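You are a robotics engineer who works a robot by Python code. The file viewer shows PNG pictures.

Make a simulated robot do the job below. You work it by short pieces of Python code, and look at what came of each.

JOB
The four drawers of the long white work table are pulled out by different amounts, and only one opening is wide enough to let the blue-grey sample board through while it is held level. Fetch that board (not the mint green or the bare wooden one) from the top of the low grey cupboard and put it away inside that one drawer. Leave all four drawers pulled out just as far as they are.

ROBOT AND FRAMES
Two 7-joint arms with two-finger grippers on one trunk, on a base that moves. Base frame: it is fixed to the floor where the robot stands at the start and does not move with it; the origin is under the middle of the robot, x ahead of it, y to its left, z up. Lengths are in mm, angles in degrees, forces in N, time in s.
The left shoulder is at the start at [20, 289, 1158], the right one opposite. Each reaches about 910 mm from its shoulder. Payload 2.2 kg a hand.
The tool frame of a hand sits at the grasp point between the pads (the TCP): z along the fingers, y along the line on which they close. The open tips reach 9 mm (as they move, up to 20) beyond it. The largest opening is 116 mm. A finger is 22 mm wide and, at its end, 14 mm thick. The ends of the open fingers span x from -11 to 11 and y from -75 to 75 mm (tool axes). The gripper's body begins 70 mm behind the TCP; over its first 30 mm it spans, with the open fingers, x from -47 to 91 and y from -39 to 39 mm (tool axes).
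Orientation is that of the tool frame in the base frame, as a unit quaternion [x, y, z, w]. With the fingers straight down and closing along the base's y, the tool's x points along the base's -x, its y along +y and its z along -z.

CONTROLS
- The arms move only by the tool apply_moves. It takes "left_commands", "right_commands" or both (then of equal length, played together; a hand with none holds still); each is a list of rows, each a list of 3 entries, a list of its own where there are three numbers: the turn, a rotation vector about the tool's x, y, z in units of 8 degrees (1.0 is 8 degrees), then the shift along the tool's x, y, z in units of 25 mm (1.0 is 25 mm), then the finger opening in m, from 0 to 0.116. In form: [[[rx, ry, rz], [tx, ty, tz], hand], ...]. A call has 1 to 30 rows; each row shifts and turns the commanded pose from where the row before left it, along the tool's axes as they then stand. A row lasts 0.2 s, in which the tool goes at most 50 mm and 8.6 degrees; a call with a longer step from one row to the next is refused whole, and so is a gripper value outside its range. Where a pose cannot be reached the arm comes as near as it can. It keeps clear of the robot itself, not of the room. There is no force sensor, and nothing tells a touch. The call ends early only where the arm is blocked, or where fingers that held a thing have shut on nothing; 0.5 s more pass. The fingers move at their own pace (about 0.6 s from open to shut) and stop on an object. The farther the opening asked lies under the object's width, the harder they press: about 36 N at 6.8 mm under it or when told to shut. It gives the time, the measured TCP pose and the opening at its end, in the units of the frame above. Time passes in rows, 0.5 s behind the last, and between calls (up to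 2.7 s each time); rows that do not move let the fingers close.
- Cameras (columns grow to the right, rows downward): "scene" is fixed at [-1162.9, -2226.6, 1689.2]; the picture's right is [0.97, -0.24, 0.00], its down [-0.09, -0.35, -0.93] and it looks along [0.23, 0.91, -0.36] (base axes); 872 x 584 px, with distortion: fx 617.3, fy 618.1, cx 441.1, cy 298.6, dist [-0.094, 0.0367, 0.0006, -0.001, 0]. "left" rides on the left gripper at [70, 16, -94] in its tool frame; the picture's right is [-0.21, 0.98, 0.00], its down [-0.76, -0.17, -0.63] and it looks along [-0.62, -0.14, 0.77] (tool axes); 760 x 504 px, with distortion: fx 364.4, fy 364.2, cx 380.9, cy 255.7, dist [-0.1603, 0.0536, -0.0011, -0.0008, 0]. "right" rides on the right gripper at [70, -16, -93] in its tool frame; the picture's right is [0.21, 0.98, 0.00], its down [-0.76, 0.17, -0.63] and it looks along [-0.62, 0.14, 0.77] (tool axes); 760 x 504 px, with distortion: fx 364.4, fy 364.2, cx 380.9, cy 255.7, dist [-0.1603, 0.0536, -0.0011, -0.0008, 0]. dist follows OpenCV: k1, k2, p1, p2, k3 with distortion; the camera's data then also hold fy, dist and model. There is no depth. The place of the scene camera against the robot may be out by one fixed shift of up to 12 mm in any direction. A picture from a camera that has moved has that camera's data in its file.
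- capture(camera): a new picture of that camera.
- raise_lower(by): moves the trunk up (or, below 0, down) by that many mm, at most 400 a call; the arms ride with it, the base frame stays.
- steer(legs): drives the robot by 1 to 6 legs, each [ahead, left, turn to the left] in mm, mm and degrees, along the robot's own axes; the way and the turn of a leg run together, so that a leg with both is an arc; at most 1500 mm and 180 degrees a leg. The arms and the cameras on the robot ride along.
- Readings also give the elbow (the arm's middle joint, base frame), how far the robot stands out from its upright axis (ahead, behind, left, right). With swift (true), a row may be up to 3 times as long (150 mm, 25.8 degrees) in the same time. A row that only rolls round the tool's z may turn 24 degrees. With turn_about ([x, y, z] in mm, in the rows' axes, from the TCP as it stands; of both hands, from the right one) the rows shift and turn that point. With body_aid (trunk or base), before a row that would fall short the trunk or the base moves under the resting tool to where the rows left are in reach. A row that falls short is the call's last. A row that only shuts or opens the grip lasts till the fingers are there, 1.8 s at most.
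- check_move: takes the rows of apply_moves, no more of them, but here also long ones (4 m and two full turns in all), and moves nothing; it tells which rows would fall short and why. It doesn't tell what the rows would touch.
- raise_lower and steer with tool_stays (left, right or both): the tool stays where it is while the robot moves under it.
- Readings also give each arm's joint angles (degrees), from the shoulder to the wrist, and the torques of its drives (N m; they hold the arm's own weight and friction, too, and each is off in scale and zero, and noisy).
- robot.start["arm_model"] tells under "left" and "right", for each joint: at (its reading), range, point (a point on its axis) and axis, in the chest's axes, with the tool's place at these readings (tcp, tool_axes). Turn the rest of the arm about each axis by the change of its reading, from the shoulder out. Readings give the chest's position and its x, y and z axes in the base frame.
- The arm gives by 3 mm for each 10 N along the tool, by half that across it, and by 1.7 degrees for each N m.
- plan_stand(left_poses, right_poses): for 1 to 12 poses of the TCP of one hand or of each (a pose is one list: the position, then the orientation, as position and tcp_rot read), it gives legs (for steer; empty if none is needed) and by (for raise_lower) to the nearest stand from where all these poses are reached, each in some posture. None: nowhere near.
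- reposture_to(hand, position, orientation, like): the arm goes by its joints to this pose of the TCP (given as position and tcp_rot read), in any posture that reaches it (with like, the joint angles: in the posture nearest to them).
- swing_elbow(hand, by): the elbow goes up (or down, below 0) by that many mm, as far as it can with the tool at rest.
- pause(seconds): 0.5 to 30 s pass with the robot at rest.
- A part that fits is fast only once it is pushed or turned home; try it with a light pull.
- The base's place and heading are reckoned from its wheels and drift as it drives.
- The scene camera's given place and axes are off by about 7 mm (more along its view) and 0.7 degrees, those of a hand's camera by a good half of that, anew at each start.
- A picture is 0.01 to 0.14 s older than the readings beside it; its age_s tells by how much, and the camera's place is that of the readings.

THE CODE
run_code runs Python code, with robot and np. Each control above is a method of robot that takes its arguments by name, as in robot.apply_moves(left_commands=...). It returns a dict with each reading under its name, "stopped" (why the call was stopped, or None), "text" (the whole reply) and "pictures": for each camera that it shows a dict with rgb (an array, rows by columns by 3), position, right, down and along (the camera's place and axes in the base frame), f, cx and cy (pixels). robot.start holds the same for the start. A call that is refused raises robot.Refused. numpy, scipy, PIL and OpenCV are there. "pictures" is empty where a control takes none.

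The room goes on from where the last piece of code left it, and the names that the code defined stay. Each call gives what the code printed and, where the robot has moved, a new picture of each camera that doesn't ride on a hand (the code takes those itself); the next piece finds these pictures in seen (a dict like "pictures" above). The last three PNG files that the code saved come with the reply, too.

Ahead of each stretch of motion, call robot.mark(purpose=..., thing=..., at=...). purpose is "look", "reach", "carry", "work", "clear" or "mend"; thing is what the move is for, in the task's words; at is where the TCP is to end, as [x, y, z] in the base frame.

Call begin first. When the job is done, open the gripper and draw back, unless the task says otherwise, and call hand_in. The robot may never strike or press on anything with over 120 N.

Request:
begin()

```text
The code runs in /workdir/runs/start0.
time: 0.0
left_position: [471.0, 56.5, 1180.4]
left_tcp_rot: [-0.001, 1.0, 0.0, 0.0]
left_grip_width: 114.3
left_joint angles: [155.5, -5.6, 31.6, 86.4, -8.7, -69.8, 34.1]
left_joint torques: [17.04, 6.78, 1.93, -9.02, -0.06, -0.03, -0.08]
left_elbow: [195.8, 238.0, 1475.7]
right_position: [367.2, -300.5, 1136.5]
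right_tcp_rot: [0.0, 1.0, -0.001, -0.001]
right_grip_width: 114.4
right_joint angles: [170.0, 33.4, 22.7, 122.5, -38.4, -66.3, 38.3]
right_joint torques: [11.29, -6.27, 4.6, -6.82, -0.08, 0.03, -0.1]
right_elbow: [102.9, -480.2, 1458.9]
trunk travel left (down, up): [-302.0, 188.0]
robot x, y, heading: [-1.3, 0.3, -0.0]
stands out: [524.0, 294.0, 349.0, 561.0]
chest position: [3.6, -2.1, 1156.8]
chest axes: [[1.0, 0.0, -0.0031], [0.0, 1.0, 0.002], [0.0031, -0.002, 1.0]]
at 0 s; pictures: scene
```

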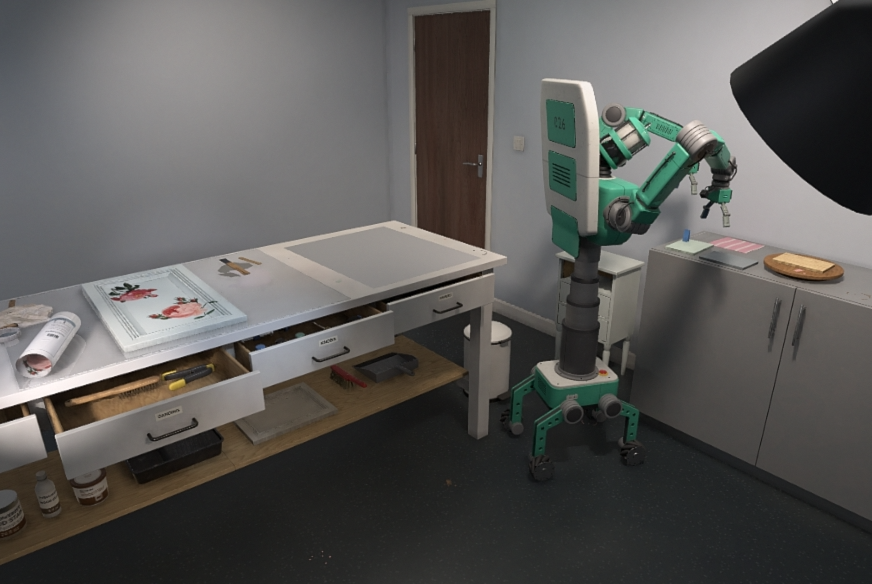

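```python
from PIL import Image
import cv2, os
print(os.getcwd())
print(robot.start.keys())
print(robot.start['text'])
print(robot.start['arm_model'])
def save(p,name,scale=1,box=None):
    im=Image.fromarray(p['rgb'] if isinstance(p,dict) else p)
    if box: im=im.crop(box)
    if scale!=1: im=im.resize((int(im.width*scale),int(im.height*scale)),Image.LANCZOS)
    im.save(name)
S0=robot.capture(camera='scene')['pictures']['scene']
L0=robot.capture(camera='left')['pictures']['left']
R0=robot.capture(camera='right')['pictures']['right']
for p in (S0,L0,R0): print({k:v for k,v in p.items() if k!='rgb'})
save(S0,'s0.png',2);save(L0,'l0.png',2);save(R0,'r0.png',2)
```

```text
/workdir/runs/start0
dict_keys(['stopped', 'text', 'time', 'left_position', 'left_tcp_rot', 'left_grip_width', 'left_joint angles', 'left_joint torques', 'left_elbow', 'right_position', 'right_tcp_rot', 'right_grip_width', 'right_joint angles', 'right_joint torques', 'right_elbow', 'trunk travel left (down, up)', 'robot x, y, heading', 'stands out', 'chest position', 'chest axes', 'pictures', 'arm_model'])
time: 0.0
left_position: [471.0, 56.5, 1180.4]
left_tcp_rot: [-0.001, 1.0, 0.0, 0.0]
left_grip_width: 114.3
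left_joint angles: [155.5, -5.6, 31.6, 86.4, -8.7, -69.8, 34.1]
left_joint torques: [17.04, 6.78, 1.93, -9.02, -0.06, -0.03, -0.08]
left_elbow: [195.8, 238.0, 1475.7]
right_position: [367.2, -300.5, 1136.5]
right_tcp_rot: [0.0, 1.0, -0.001, -0.001]
right_grip_width: 114.4
right_joint angles: [170.0, 33.4, 22.7, 122.5, -38.4, -66.3, 38.3]
right_joint torques: [11.29, -6.27, 4.6, -6.82, -0.08, 0.03, -0.1]
right_elbow: [102.9, -480.2, 1458.9]
trunk travel left (down, up): [-302.0, 188.0]
robot x, y, heading: [-1.3, 0.3, -0.0]
stands out: [524.0, 294.0, 349.0, 561.0]
chest position: [3.6, -2.1, 1156.8]
chest axes: [[1.0, 0.0, -0.0031], [0.0, 1.0, 0.002], [0.0031, -0.002, 1.0]]
{'left': {'at': [155.52, -5.59, 31.63, 86.43, -8.7, -69.85, 34.12], 'range': [[-66.0, 170.0], [-23.0, 147.0], [-147.0, 147.0], [2.0, 144.0], [-164.0, 164.0], [-115.0, 115.0], [-172.0, 172.0]], 'point': [[16.4, 217.9, 0.7], [16.4, 290.9, 0.5], [61.1, 280.5, 99.6], [189.1, 239.7, 318.4], [284.1, 181.1, 311.1], [462.1, 60.5, 233.7], [462.4, 60.3, 178.7]], 'axis': [[0.0, -1.0, 0.002], [-0.9114, 0.0008, 0.4115], [-0.4095, 0.0956, -0.9073], [0.5121, 0.8471, -0.1419], [-0.779, 0.5276, 0.3386], [-0.5609, -0.8279, -0.0005], [-0.0054, 0.0031, 1.0]], 'slides': [False, False, False, False, False, False, False], 'tcp': [463.2, 59.9, 26.1], 'tool_axes': [[-1.0, -0.0001, -0.0054], [0.0, 1.0, -0.0031], [0.0054, -0.0031, -1.0]]}, 'right': {'at': [170.01, 33.37, 22.69, 122.52, -38.35, -66.31, 38.33], 'range': [[-66.0, 170.0], [-23.0, 147.0], [-147.0, 147.0], [2.0, 144.0], [-164.0, 164.0], [-115.0, 115.0], [-172.0, 172.0]], 'point': [[16.4, -213.3, 1.5], [16.4, -286.3, 1.7], [31.9, -346.1, 91.6], [97.7, -475.8, 303.2], [194.9, -423.9, 282.8], [359.5, -294.5, 191.5], [359.8, -294.6, 136.5]], 'axis': [[0.0, -1.0, 0.002], [0.9854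, -0.0003, -0.1704], [0.1423, -0.5483, 0.8241], [-0.2937, 0.7717, 0.5642], [0.7206, 0.5665, -0.3998], [0.6201, -0.7845, 0.0058], [0.0053, -0.0033, -1.0]], 'slides': [False, False, False, False, False, False, False], 'tcp': [360.6, -295.1, -16.1], 'tool_axes': [[-1.0, 0.0001, -0.0053], [0.0001, 1.0, -0.0033], [0.0053, -0.0033, -1.0]]}}
{'position': array([-1162.9, -2226.6,  1689.2]), 'right': array([ 0.9703, -0.242 ,  0.    ]), 'down': array([-0.0868, -0.348 , -0.9335]), 'along': array([ 0.2259,  0.9057, -0.3586]), 'f': 617.3, 'cx': 441.1, 'cy': 298.6, 'fy': 618.1, 'dist': array([-0.094 ,  0.0367,  0.0006, -0.001 ,  0.    ]), 'model': 'radial', 'age_s': 0.108}
{'position': array([ 399.3,   72.3, 1273.2]), 'right': array([ 2.139e-01,  9.768e-01, -7.000e-04]), 'down': array([ 0.7569, -0.1652,  0.6323]), 'along': array([ 0.6175, -0.1358, -0.7747]), 'f': 364.4, 'cx': 380.9, 'cy': 255.7, 'fy': 364.2, 'dist': array([-0.1603,  0.0536, -0.0011, -0.0008,  0.    ]), 'model': 'radial', 'age_s': 0.1}
{'position': array([ 298.4, -314.6, 1229. ]), 'right': array([-0.2142,  0.9768,  0.0021]), 'down': array([0.7579, 0.1649, 0.6311]), 'along': array([ 0.6161,  0.1368, -0.7757]), 'f': 364.4, 'cx': 380.9, 'cy': 255.7, 'fy': 364.2, 'dist': array([-0.1603,  0.0536, -0.0011, -0.0008,  0.    ]), 'model': 'radial', 'age_s': 0.097}
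at 0 s; pictures: s0.png, l0.png, r0.png
```

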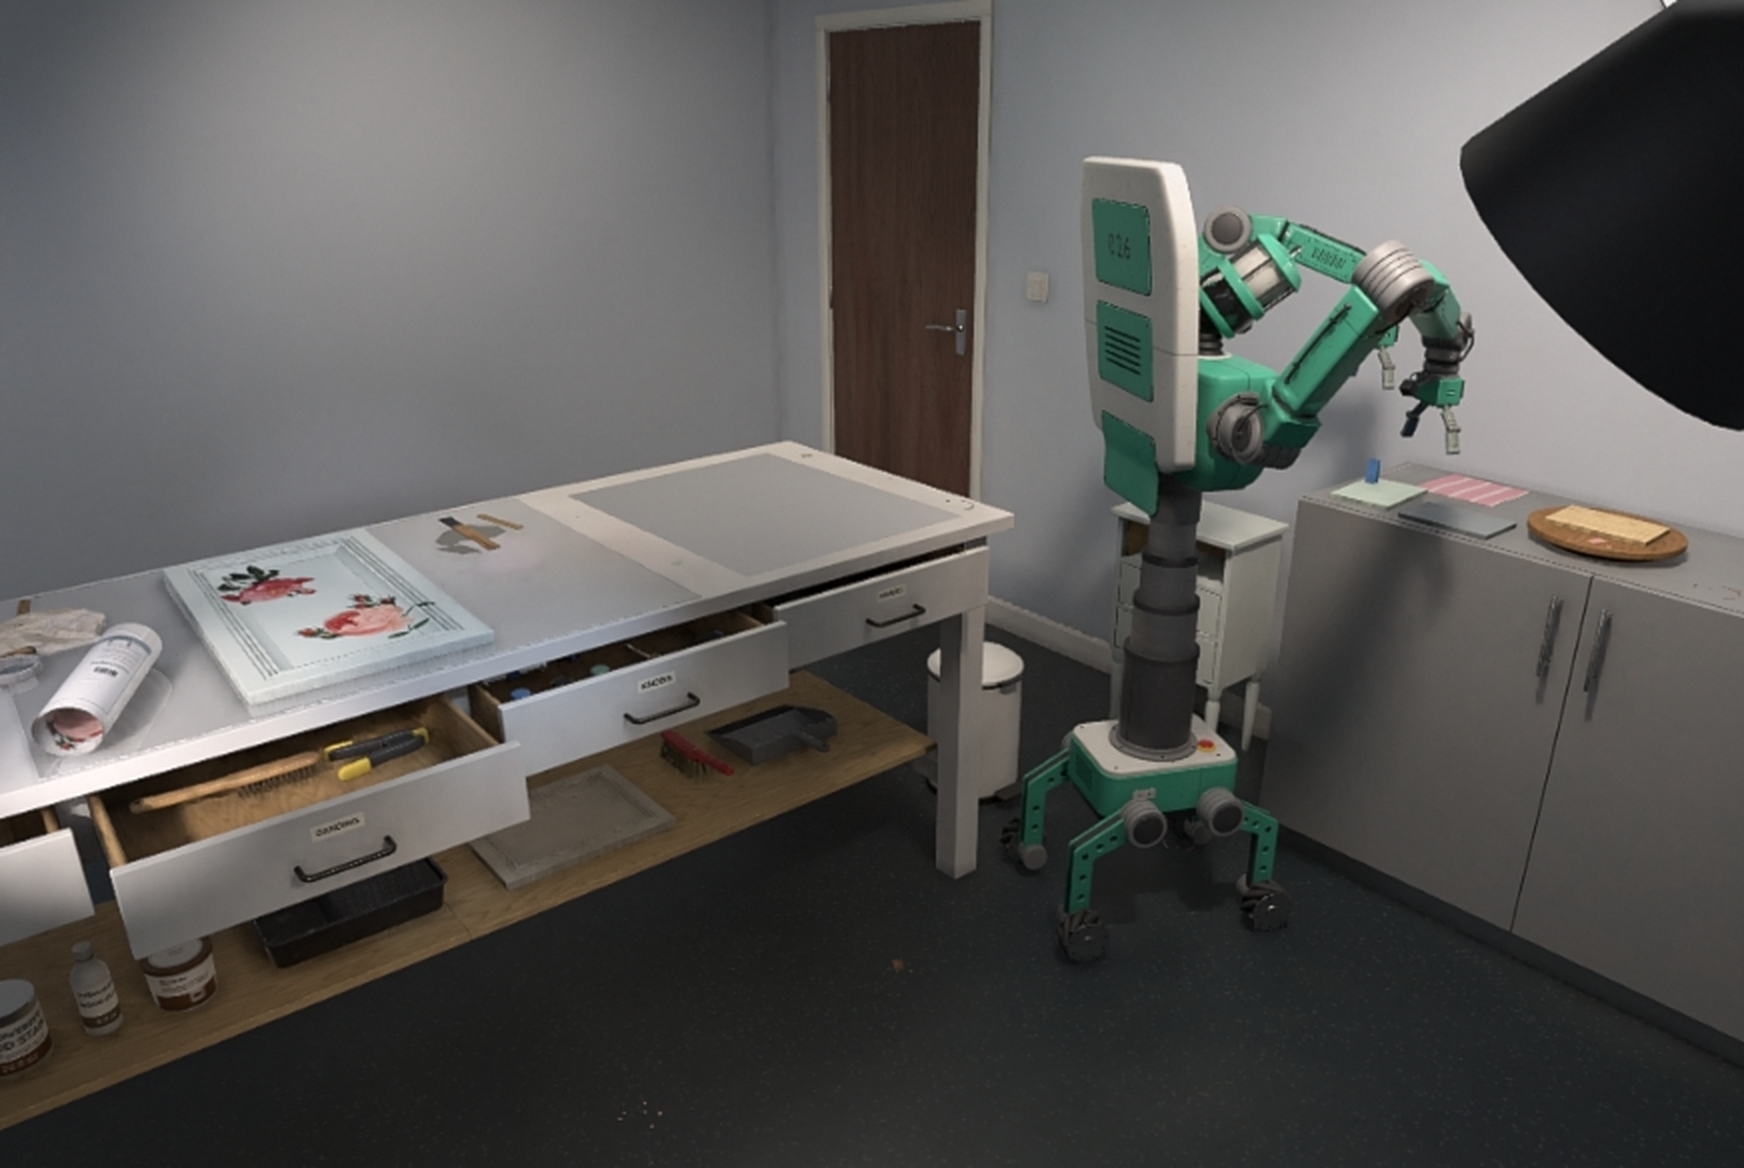

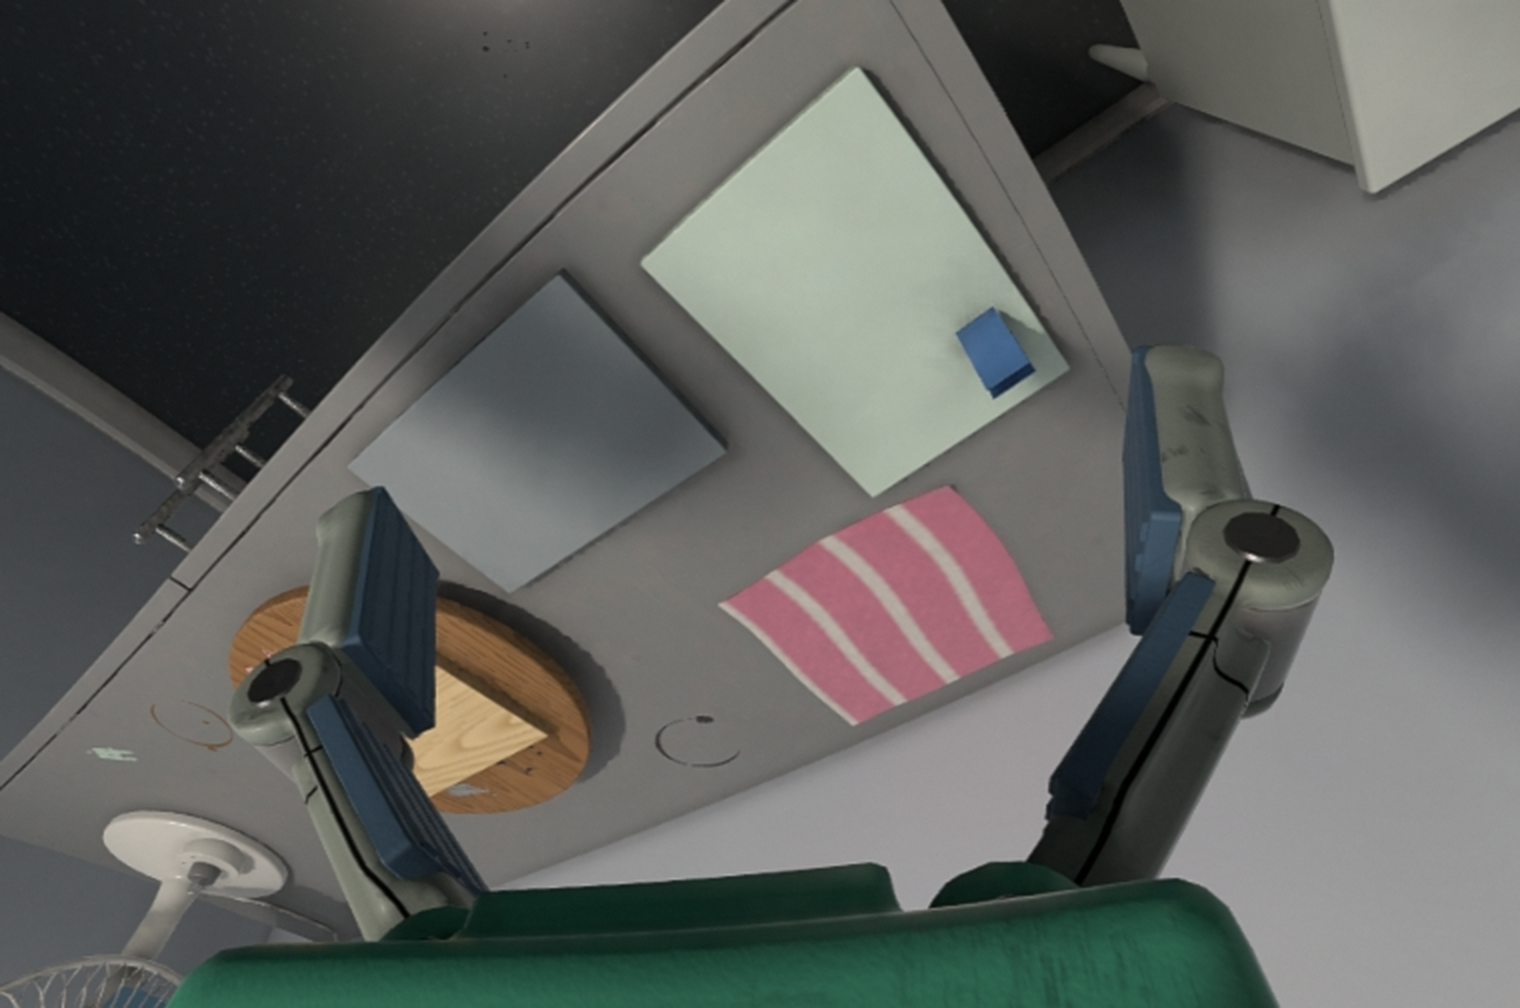

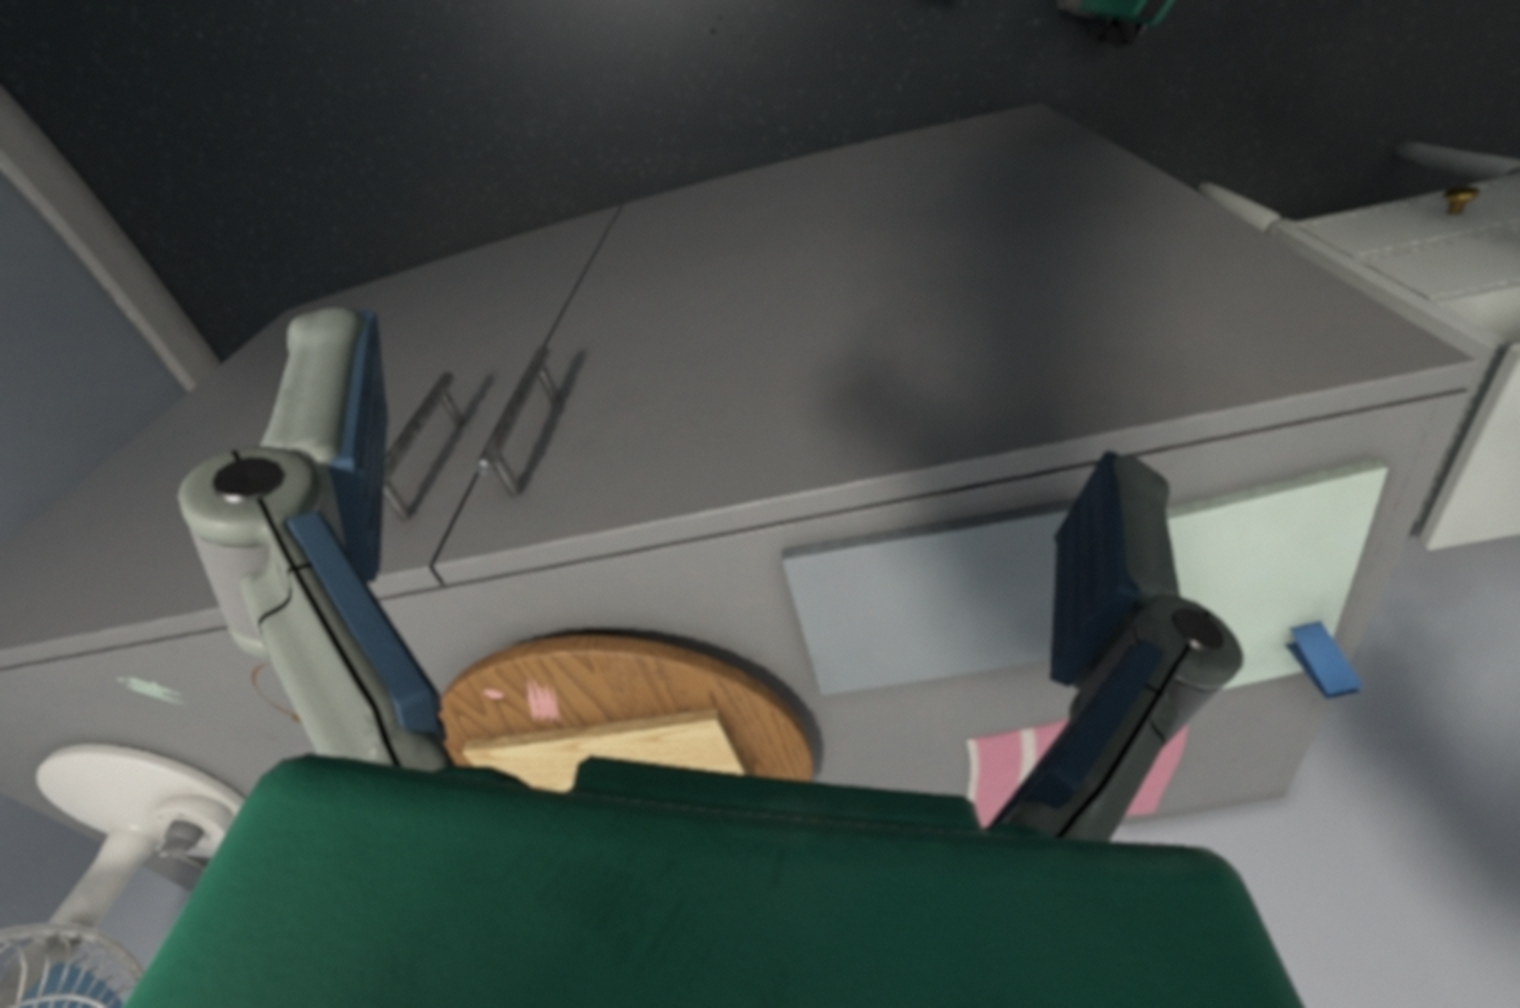

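```python
from scipy.spatial.transform import Rotation as Rot
def K(p): return np.array([[p['f'],0,p['cx']],[0,p['fy'],p['cy']],[0,0,1]])
def Rm(p):
    R=np.stack([p['right'],p['down'],p['along']],1)
    u,_,v=np.linalg.svd(R); return u@v
def ray(p,uv):
    n=cv2.undistortPointsIter(np.array([[uv]],float),K(p),np.array(p['dist'],float),None,None,(cv2.TERM_CRITERIA_COUNT|cv2.TERM_CRITERIA_EPS,100,1e-9))[0,0]
    d=Rm(p)@np.array([n[0],n[1],1]); return np.array(p['position'],float),d/np.linalg.norm(d)
def onz(p,uv,z):
    o,d=ray(p,uv); return o+d*(z-o[2])/d[2]
def onplane(p,uv,n,c):
    o,d=ray(p,uv); n=np.array(n,float); return o+d*(c-o@n)/(d@n)
def proj(p,X):
    X=np.atleast_2d(np.array(X,float)); c=(X-p['position'])@Rm(p)
    return cv2.projectPoints(c,np.zeros(3),np.zeros(3),K(p),np.array(p['dist'],float))[0][:,0].squeeze()
def tri(*obs):
    A=np.zeros((3,3));b=np.zeros(3);rs=[ray(p,uv) for p,uv in obs]
    for o,d in rs:
        M=np.eye(3)-np.outer(d,d);A+=M;b+=M@o
    X=np.linalg.solve(A,b)
    return X,[round(float(np.linalg.norm(np.cross(X-o,d))),1) for o,d in rs]
def zoom(p,name,box,scale,grid=10,gain=1.0):
    from PIL import ImageDraw
    a=p['rgb'] if isinstance(p,dict) else p
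    if gain!=1: a=(255*(a/255.)**(1/gain)).astype(np.uint8)
    im=Image.fromarray(a).crop(box); im=im.resize((im.width*scale,im.height*scale),Image.BICUBIC)
    d=ImageDraw.Draw(im)
    for x in range(-(-box[0]//grid)*grid,box[2],grid):
        X=(x-box[0]+.5)*scale; d.line([X,0,X,8],fill='yellow'); d.text((X+2,8),str(x),fill='yellow')
        for y in range(-(-box[1]//grid)*grid,box[3],grid):
            Y=(y-box[1]+.5)*scale; d.ellipse([X-1,Y-1,X+1,Y+1],fill='yellow')
    for y in range(-(-box[1]//grid)*grid,box[3],grid):
        Y=(y-box[1]+.5)*scale; d.line([0,Y,8,Y],fill='yellow'); d.text((10,Y-4),str(y),fill='yellow')
    im.save(name)
np.set_printoptions(precision=1,suppress=True)
zoom(S0,'a.png',(640,215,800,295),10)
zoom(L0,'b.png',(150,110,390,310),6,20,1.3)
zoom(R0,'c.png',(370,210,720,370),4,20,1.3)
```

```text
at 0 s; pictures: a.png, b.png, c.png
```

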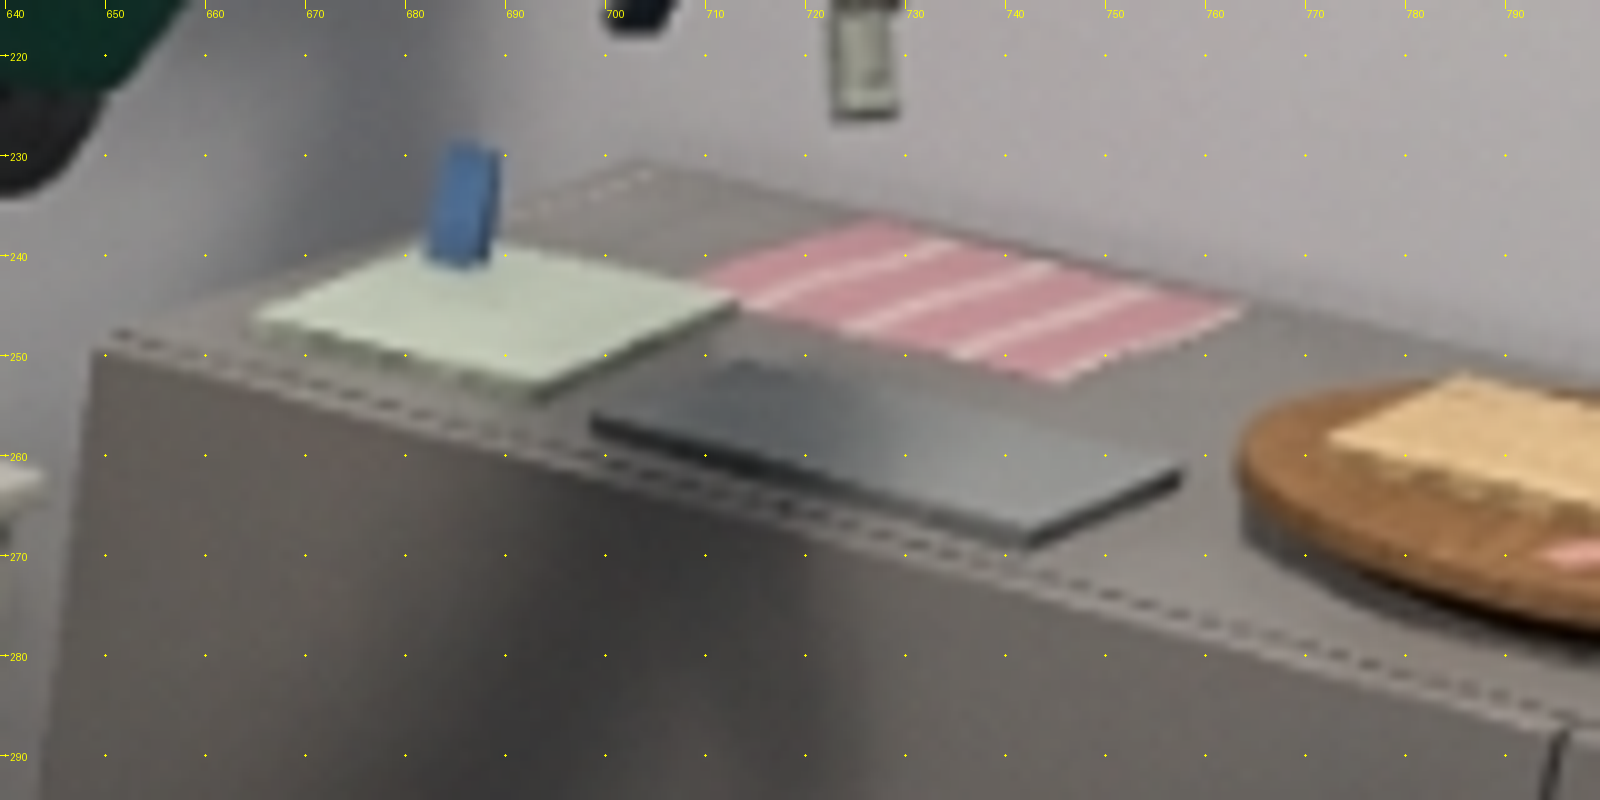

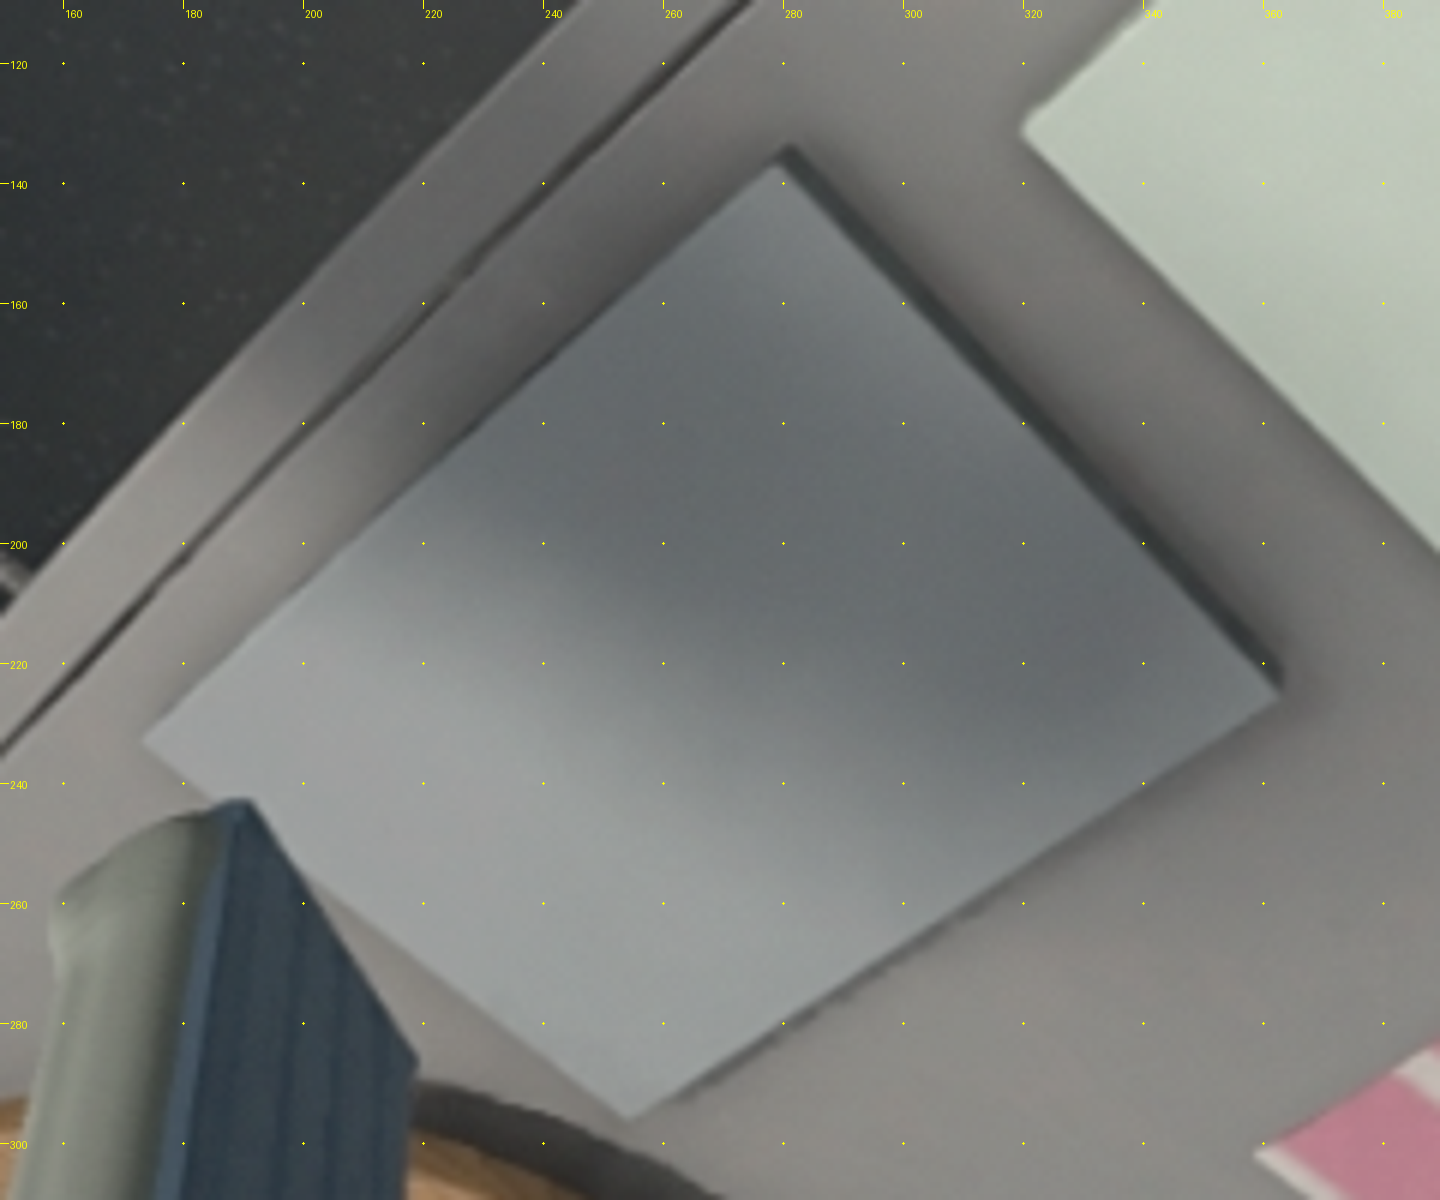

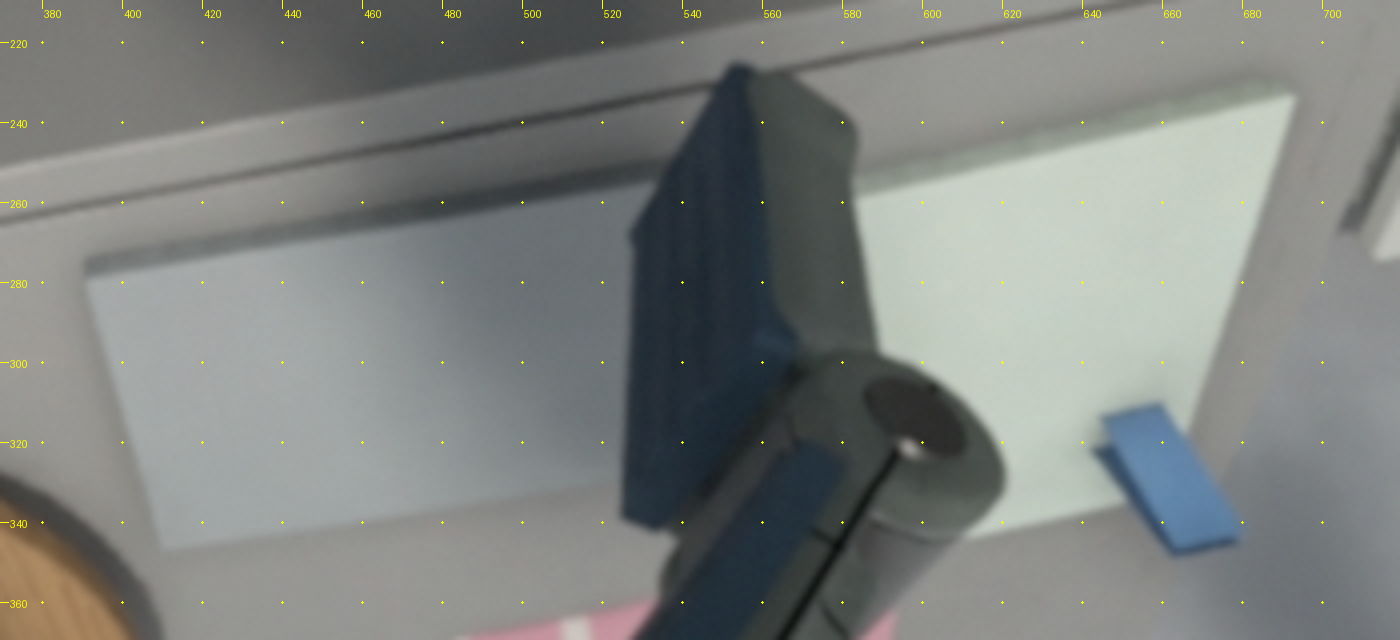

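```python
print('FR',tri((L0,(173,233)),(R0,(390.7,278.7))),tri((L0,(173,233)),(R0,(390.7,278.7)),(S0,(742.3,267.5))))
print('BR',tri((L0,(254,296)),(R0,(410,347))),tri((L0,(254,296)),(R0,(410,347)),(S0,(757.7,261.2))))
print('FL',tri((L0,(279,136.7)),(S0,(698.7,255.8))))
print('mint FL',tri((L0,(428.5,33.5)),(R0,(693.5,233.5))))
print('door split',tri((L0,(85.5,289)),(R0,(215.5,283))),tri((L0,(95,294.5)),(R0,(221,291.5))))
print('cloth',tri((L0,(358.5,302)),(R0,(483,370))))
for z in (915,920,925,930,935):
    c=[onz(L0,uv,z) for uv in [(173,233),(254,296),(363,225),(279,136.7)]]
    print(z,c,[round(np.linalg.norm(c[i]-c[(i+1)%4]),1) for i in range(4)])
```

```text
FR (array([ 589.4, -240. ,  910.9]), [4.9, 4.9]) (array([ 592.7, -242. ,  915.7]), [1.8, 10.8, 11.9])
BR (array([ 714.5, -181.5,  912.1]), [5.4, 5.4]) (array([ 719.5, -183.8,  915. ]), [0.5, 11.5, 12.0])
FL (array([513.9, -61.2, 921.2]), [7.7, 7.7])
mint FL (array([444.8, 106.4, 905.1]), [3.4, 3.4])
door split (array([ 656. , -456.7,  901.6]), [6.0, 6.0]) (array([ 670.8, -450.7,  900.7]), [5.7, 5.7])
cloth (array([766.8, -41.4, 901.4]), [5.8, 5.8])
915 [array([ 592.5, -240.2,  915. ]), array([ 718.9, -183.4,  915. ]), array([634.3,  -1.2, 915. ]), array([508.8, -58.8, 915. ])] [np.float64(138.6), np.float64(201.0), np.float64(138.0), np.float64(199.8)]
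920 [array([ 589.8, -235.9,  920. ]), array([ 714.4, -179.9,  920. ]), array([631. ,  -0.2, 920. ]), array([507.3, -57. , 920. ])] [np.float64(136.7), np.float64(198.1), np.float64(136.1), np.float64(197.0)]
925 [array([ 587.1, -231.5,  925. ]), array([ 710. , -176.3,  925. ]), array([627.7,   0.9, 925. ]), array([505.8, -55.1, 925. ])] [np.float64(134.7), np.float64(195.3), np.float64(134.2), np.float64(194.2)]
930 [array([ 584.4, -227.1,  930. ]), array([ 705.5, -172.7,  930. ]), array([624.4,   1.9, 930. ]), array([504.2, -53.3, 930. ])] [np.float64(132.8), np.float64(192.5), np.float64(132.3), np.float64(191.4)]
935 [array([ 581.7, -222.8,  935. ]), array([ 701.1, -169.2,  935. ]), array([621.1,   2.9, 935. ]), array([502.7, -51.5, 935. ])] [np.float64(130.9), np.float64(189.7), np.float64(130.3), np.float64(188.6)]
at 0 s; pictures: none, as the robot has not moved
```

```python
zoom(S0,'a.png',(0,320,290,500),6,20,1.3)
zoom(S0,'b.png',(220,230,520,410),6,20,1.3)
zoom(S0,'c.png',(420,300,680,500),6,20,1.6)
```

```text
at 0 s; pictures: a.png, b.png, c.png
```

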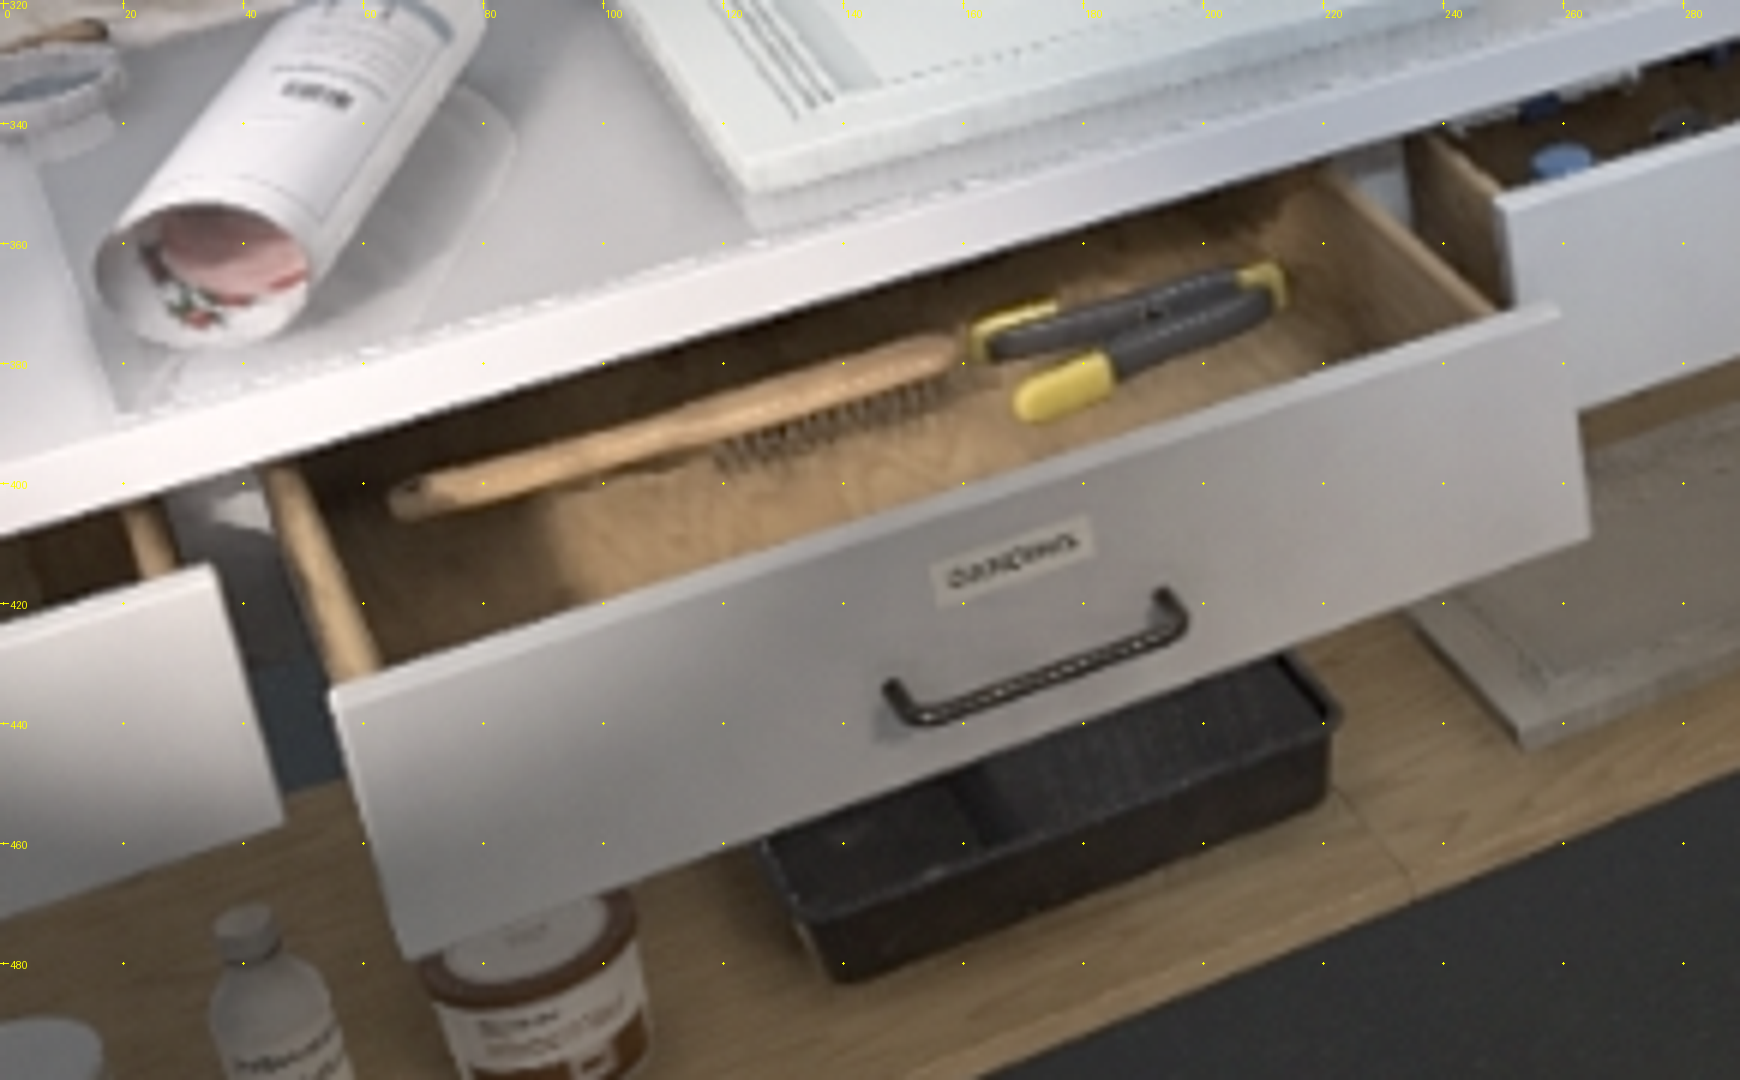

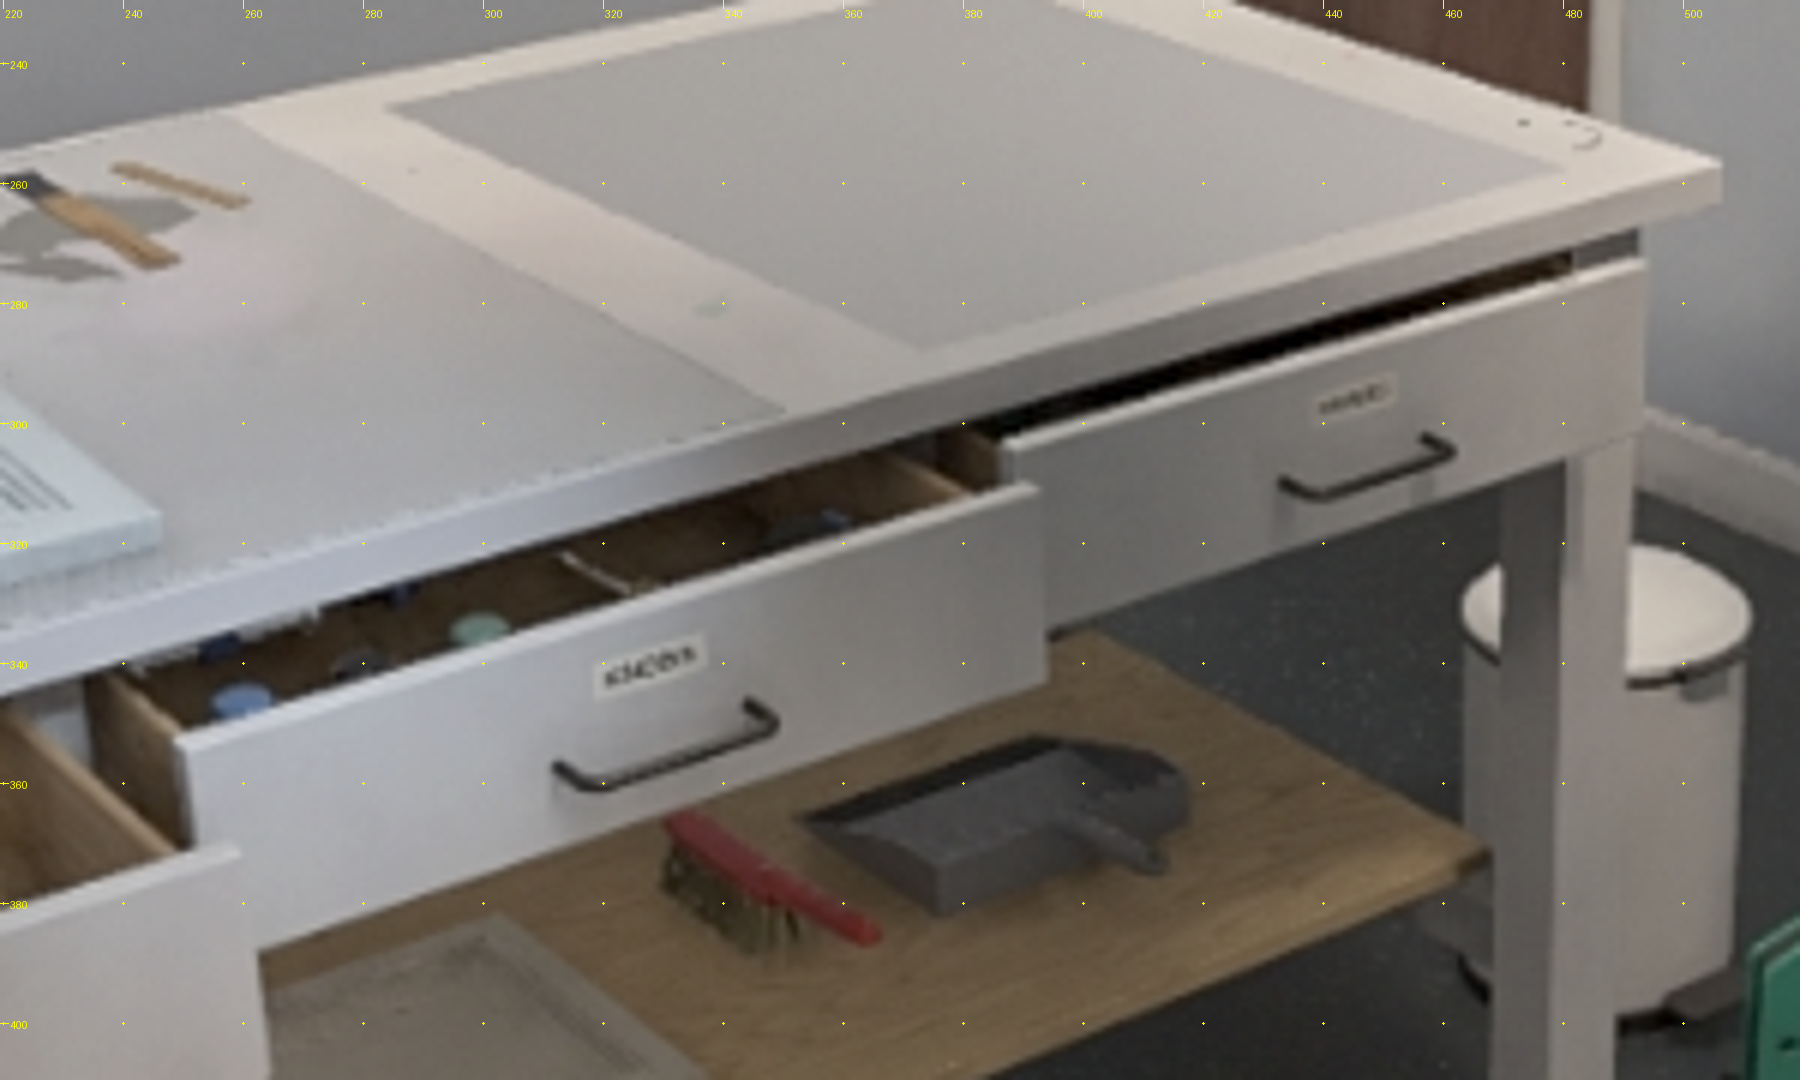

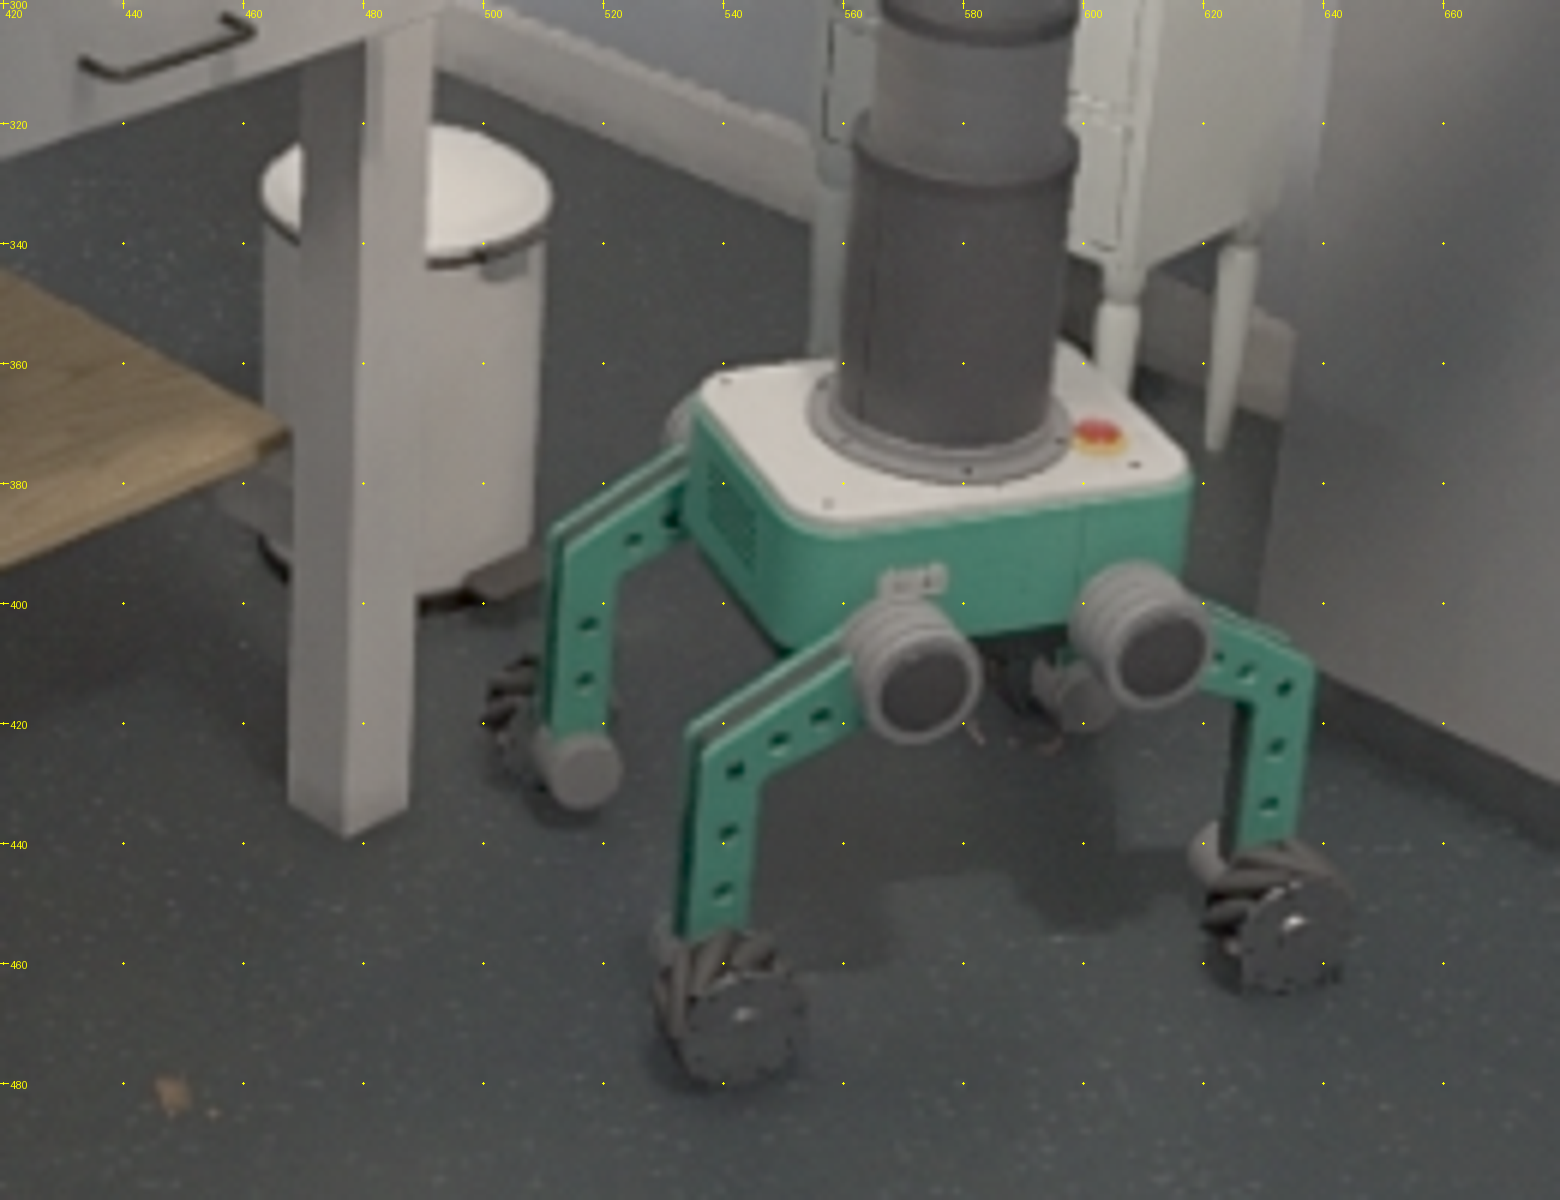

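```python
leg=[onz(S0,uv,0) for uv in [(467.5,433),(477,439),(487.3,433.5)]]
print(leg)
print('wheels',onz(S0,(541,479),0),onz(S0,(632,464),0))
th=np.radians(24.6); U=np.array([np.cos(th),np.sin(th),0]); V=np.array([-np.sin(th),np.cos(th),0]); Z=np.array([0,0,1.])
def uvz(X): X=np.array(X); return np.array([X@U,X@V,X[2]])
def W(u,v,z): return u*U+v*V+z*Z
print([uvz(l) for l in leg])
for z in (850,880,900,920):
    a=onz(S0,(506,257),z); b=onz(S0,(0,395),z); c=onz(S0,(395,220),z); d=onz(S0,(0,301),z)
    print(z,uvz(a),uvz(b),uvz(c),uvz(d),np.degrees(np.arctan2(*(a-b)[[1,0]])))
print('cupboard')
for uv in [(85.5,289),(150,211.5),(246,110),(360,0)]: print(uvz(onz(L0,uv,901)))
for uv in [(215.5,283),(370,250),(540,217),(736,181)]: print(uvz(onz(R0,uv,901)))
for uv in [(648.5,249.5),(795,288.5)]: print(uvz(onz(S0,uv,901)))
print('board',[uvz(onz(L0,uv,910)) for uv in [(173,233),(254,296),(363,225),(279,136.7)]])
print('board R',[uvz(onz(R0,uv,910)) for uv in [(390.7,278.7),(410,347)]])
```

```text
[array([-416.1,  234. ,    0. ]), array([-386.2,  173.1,    0. ]), array([-323.6,  205.9,    0. ])]
wheels [-205.9 -191.6    0. ] [ 236.6 -198.3    0. ]
[array([-280.9,  386. ,    0. ]), array([-279.1,  318.2,    0. ]), array([-208.5,  322. ,    0. ])]
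850 [-54.8 397.1 850. ] [-2042.4   349.    850. ] [ -49.7 1302.3  850. ] [-1982.3  1222.6   850. ] 25.98404163966292
880 [-123.7  327.8  880. ] [-2040.3   281.5   880. ] [-118.9 1200.7  880. ] [-1982.3  1123.8   880. ] 25.984041639662927
900 [-169.7  281.6  900. ] [-2039.    236.5   900. ] [-165. 1133.  900.] [-1982.4  1058.    900. ] 25.98404163966292
920 [-215.7  235.5  920. ] [-2037.6   191.4   920. ] [-211.1 1065.2  920. ] [-1982.4   992.1   920. ] 25.984041639662927
cupboard
[ 409.4 -699.4  901. ]
[ 401.5 -474.7  901. ]
[ 397.8 -277.9  901. ]
[ 393.  -123.5  901. ]
[ 400.3 -682.3  901. ]
[ 390.4 -476.5  901. ]
[ 385.1 -283.1  901. ]
[381.7 -57.8 901. ]
[423.7 -39.7 901. ]
[ 426.5 -700.   901. ]
board [array([ 439.3, -470.1,  910. ]), array([ 579.9, -471.2,  910. ]), array([ 578.7, -267.4,  910. ]), array([ 438.8, -267.6,  910. ])]
board R [array([ 431.2, -460.7,  910. ]), array([ 568.8, -459.6,  910. ])]
at 0 s; pictures: none, as the robot has not moved
```

```python
def setth(t):
    global th,U,V
    th=np.radians(t); U=np.array([np.cos(th),np.sin(th),0]); V=np.array([-np.sin(th),np.cos(th),0])
setth(26.0)
print([uvz(l) for l in leg])
for H in (880,890,900):
    a=uvz(onz(S0,(506,257),H)); ve=a[1]
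    zb=uvz(onplane(S0,(506,263),V,ve))[2]; zb2=uvz(onplane(S0,(120,376),V,ve))[2]
    print('H',H,'corner',a,'underside',zb,zb2)
    zt=zb2-12
    for n,pts in dict(d1=[(388.5,304),(493.5,273)],d2=[(251,354.5),(392.5,311)],d3=[(55.5,436.5),(259.5,371.5)],d4=[(0,427.5),(35.5,416)]).items():
        print(n,[uvz(onz(S0,uv,zt)) for uv in pts])
    vf=uvz(onz(S0,(55.5,436.5),zt))[1]
    print(' front bottom',[uvz(onplane(S0,uv,V,vf)) for uv in [(67,479.5),(264.5,408.5)]])
    print(' side walls',[uvz(onz(S0,uv,zt-15)) for uv in [(49,397),(63,430),(220,348),(245,372)]])
    print(' things',[uvz(onz(S0,uv,zt-95)) for uv in [(65,403),(159,377),(162,377),(213,366),(169,387)]])
```

```text
[array([-271.4,  392.7,    0. ]), array([-271.3,  324.9,    0. ]), array([-200.6,  327. ,    0. ])]
H 880 corner [-115.7  330.7  880. ] underside 851.7872184782278 836.732939559169
d1 [array([-765.6,  317.3,  824.7]), array([-198.1,  323.8,  824.7])]
d2 [array([-1356.6,   241.7,   824.7]), array([-795.4,  249.9,  824.7])]
d3 [array([-1943.5,   115.6,   824.7]), array([-1385.3,   115.6,   824.7])]
d4 [array([-2053. ,   255.1,   824.7]), array([-1969. ,   260.3,   824.7])]
 front bottom [array([-1944.7,   115.6,   693.3]), array([-1384.1,   115.6,   696. ])]
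 side walls [array([-1920.1,   383.9,   809.7]), array([-1920.7,   165.1,   809.7]), array([-1405.2,   384.2,   809.7]), array([-1410.4,   168.9,   809.7])]
 things [array([-1877.4,   480.8,   729.7]), array([-1593.4,   468.5,   729.7]), array([-1585.4,   462.1,   729.7]), array([-1422.4,   431.5,   729.7]), array([-1588.8,   378.1,   729.7])]
H 890 corner [-139.2  308.2  890. ] underside 862.1358687689074 847.2676288874047
d1 [array([-780.9,  295.2,  835.3]), array([-220.3,  301.7,  835.3])]
d2 [array([-1364.7,   220.5,   835.3]), array([-810.3,  228.7,  835.3])]
d3 [array([-1944.5,    96.1,   835.3]), array([-1393.1,    96.1,   835.3])]
d4 [array([-2052.6,   233.8,   835.3]), array([-1969.6,   238.9,   835.3])]
 front bottom [array([-1945.6,    96.1,   705.4]), array([-1391.9,    96.1,   708.1])]
 side walls [array([-1921.3,   361.5,   820.3]), array([-1921.9,   145.3,   820.3]), array([-1412.6,   361.8,   820.3]), array([-1417.7,   149. ,   820.3])]
 things [array([-1879. ,   459.1,   740.3]), array([-1598. ,   446.9,   740.3]), array([-1590.2,   440.6,   740.3]), array([-1429. ,   410.4,   740.3]), array([-1593.6,   357.6,   740.3])]
H 900 corner [-162.8  285.7  900. ] underside 872.4845190595867 857.8023182156404
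d1 [array([-796.2,  273.2,  845.8]), array([-242.5,  279.5,  845.8])]
d2 [array([-1372.8,   199.4,   845.8]), array([-825.3,  207.4,  845.8])]
d3 [array([-1945.4,    76.5,   845.8]), array([-1400.8,    76.5,   845.8])]
d4 [array([-2052.2,   212.5,   845.8]), array([-1970.3,   217.6,   845.8])]
 front bottom [array([-1946.6,    76.5,   717.6]), array([-1399.6,    76.5,   720.2])]
 side walls [array([-1922.5,   339. ,   830.8]), array([-1923.1,   125.4,   830.8]), array([-1420. ,   339.3,   830.8]), array([-1425. ,   129.1,   830.8])]
 things [array([-1880.5,   437.5,   750.8]), array([-1602.7,   425.4,   750.8]), array([-1595. ,   419.2,   750.8]), array([-1435.6,   389.2,   750.8]), array([-1598.3,   337. ,   750.8])]
at 0 s; pictures: none, as the robot has not moved
```

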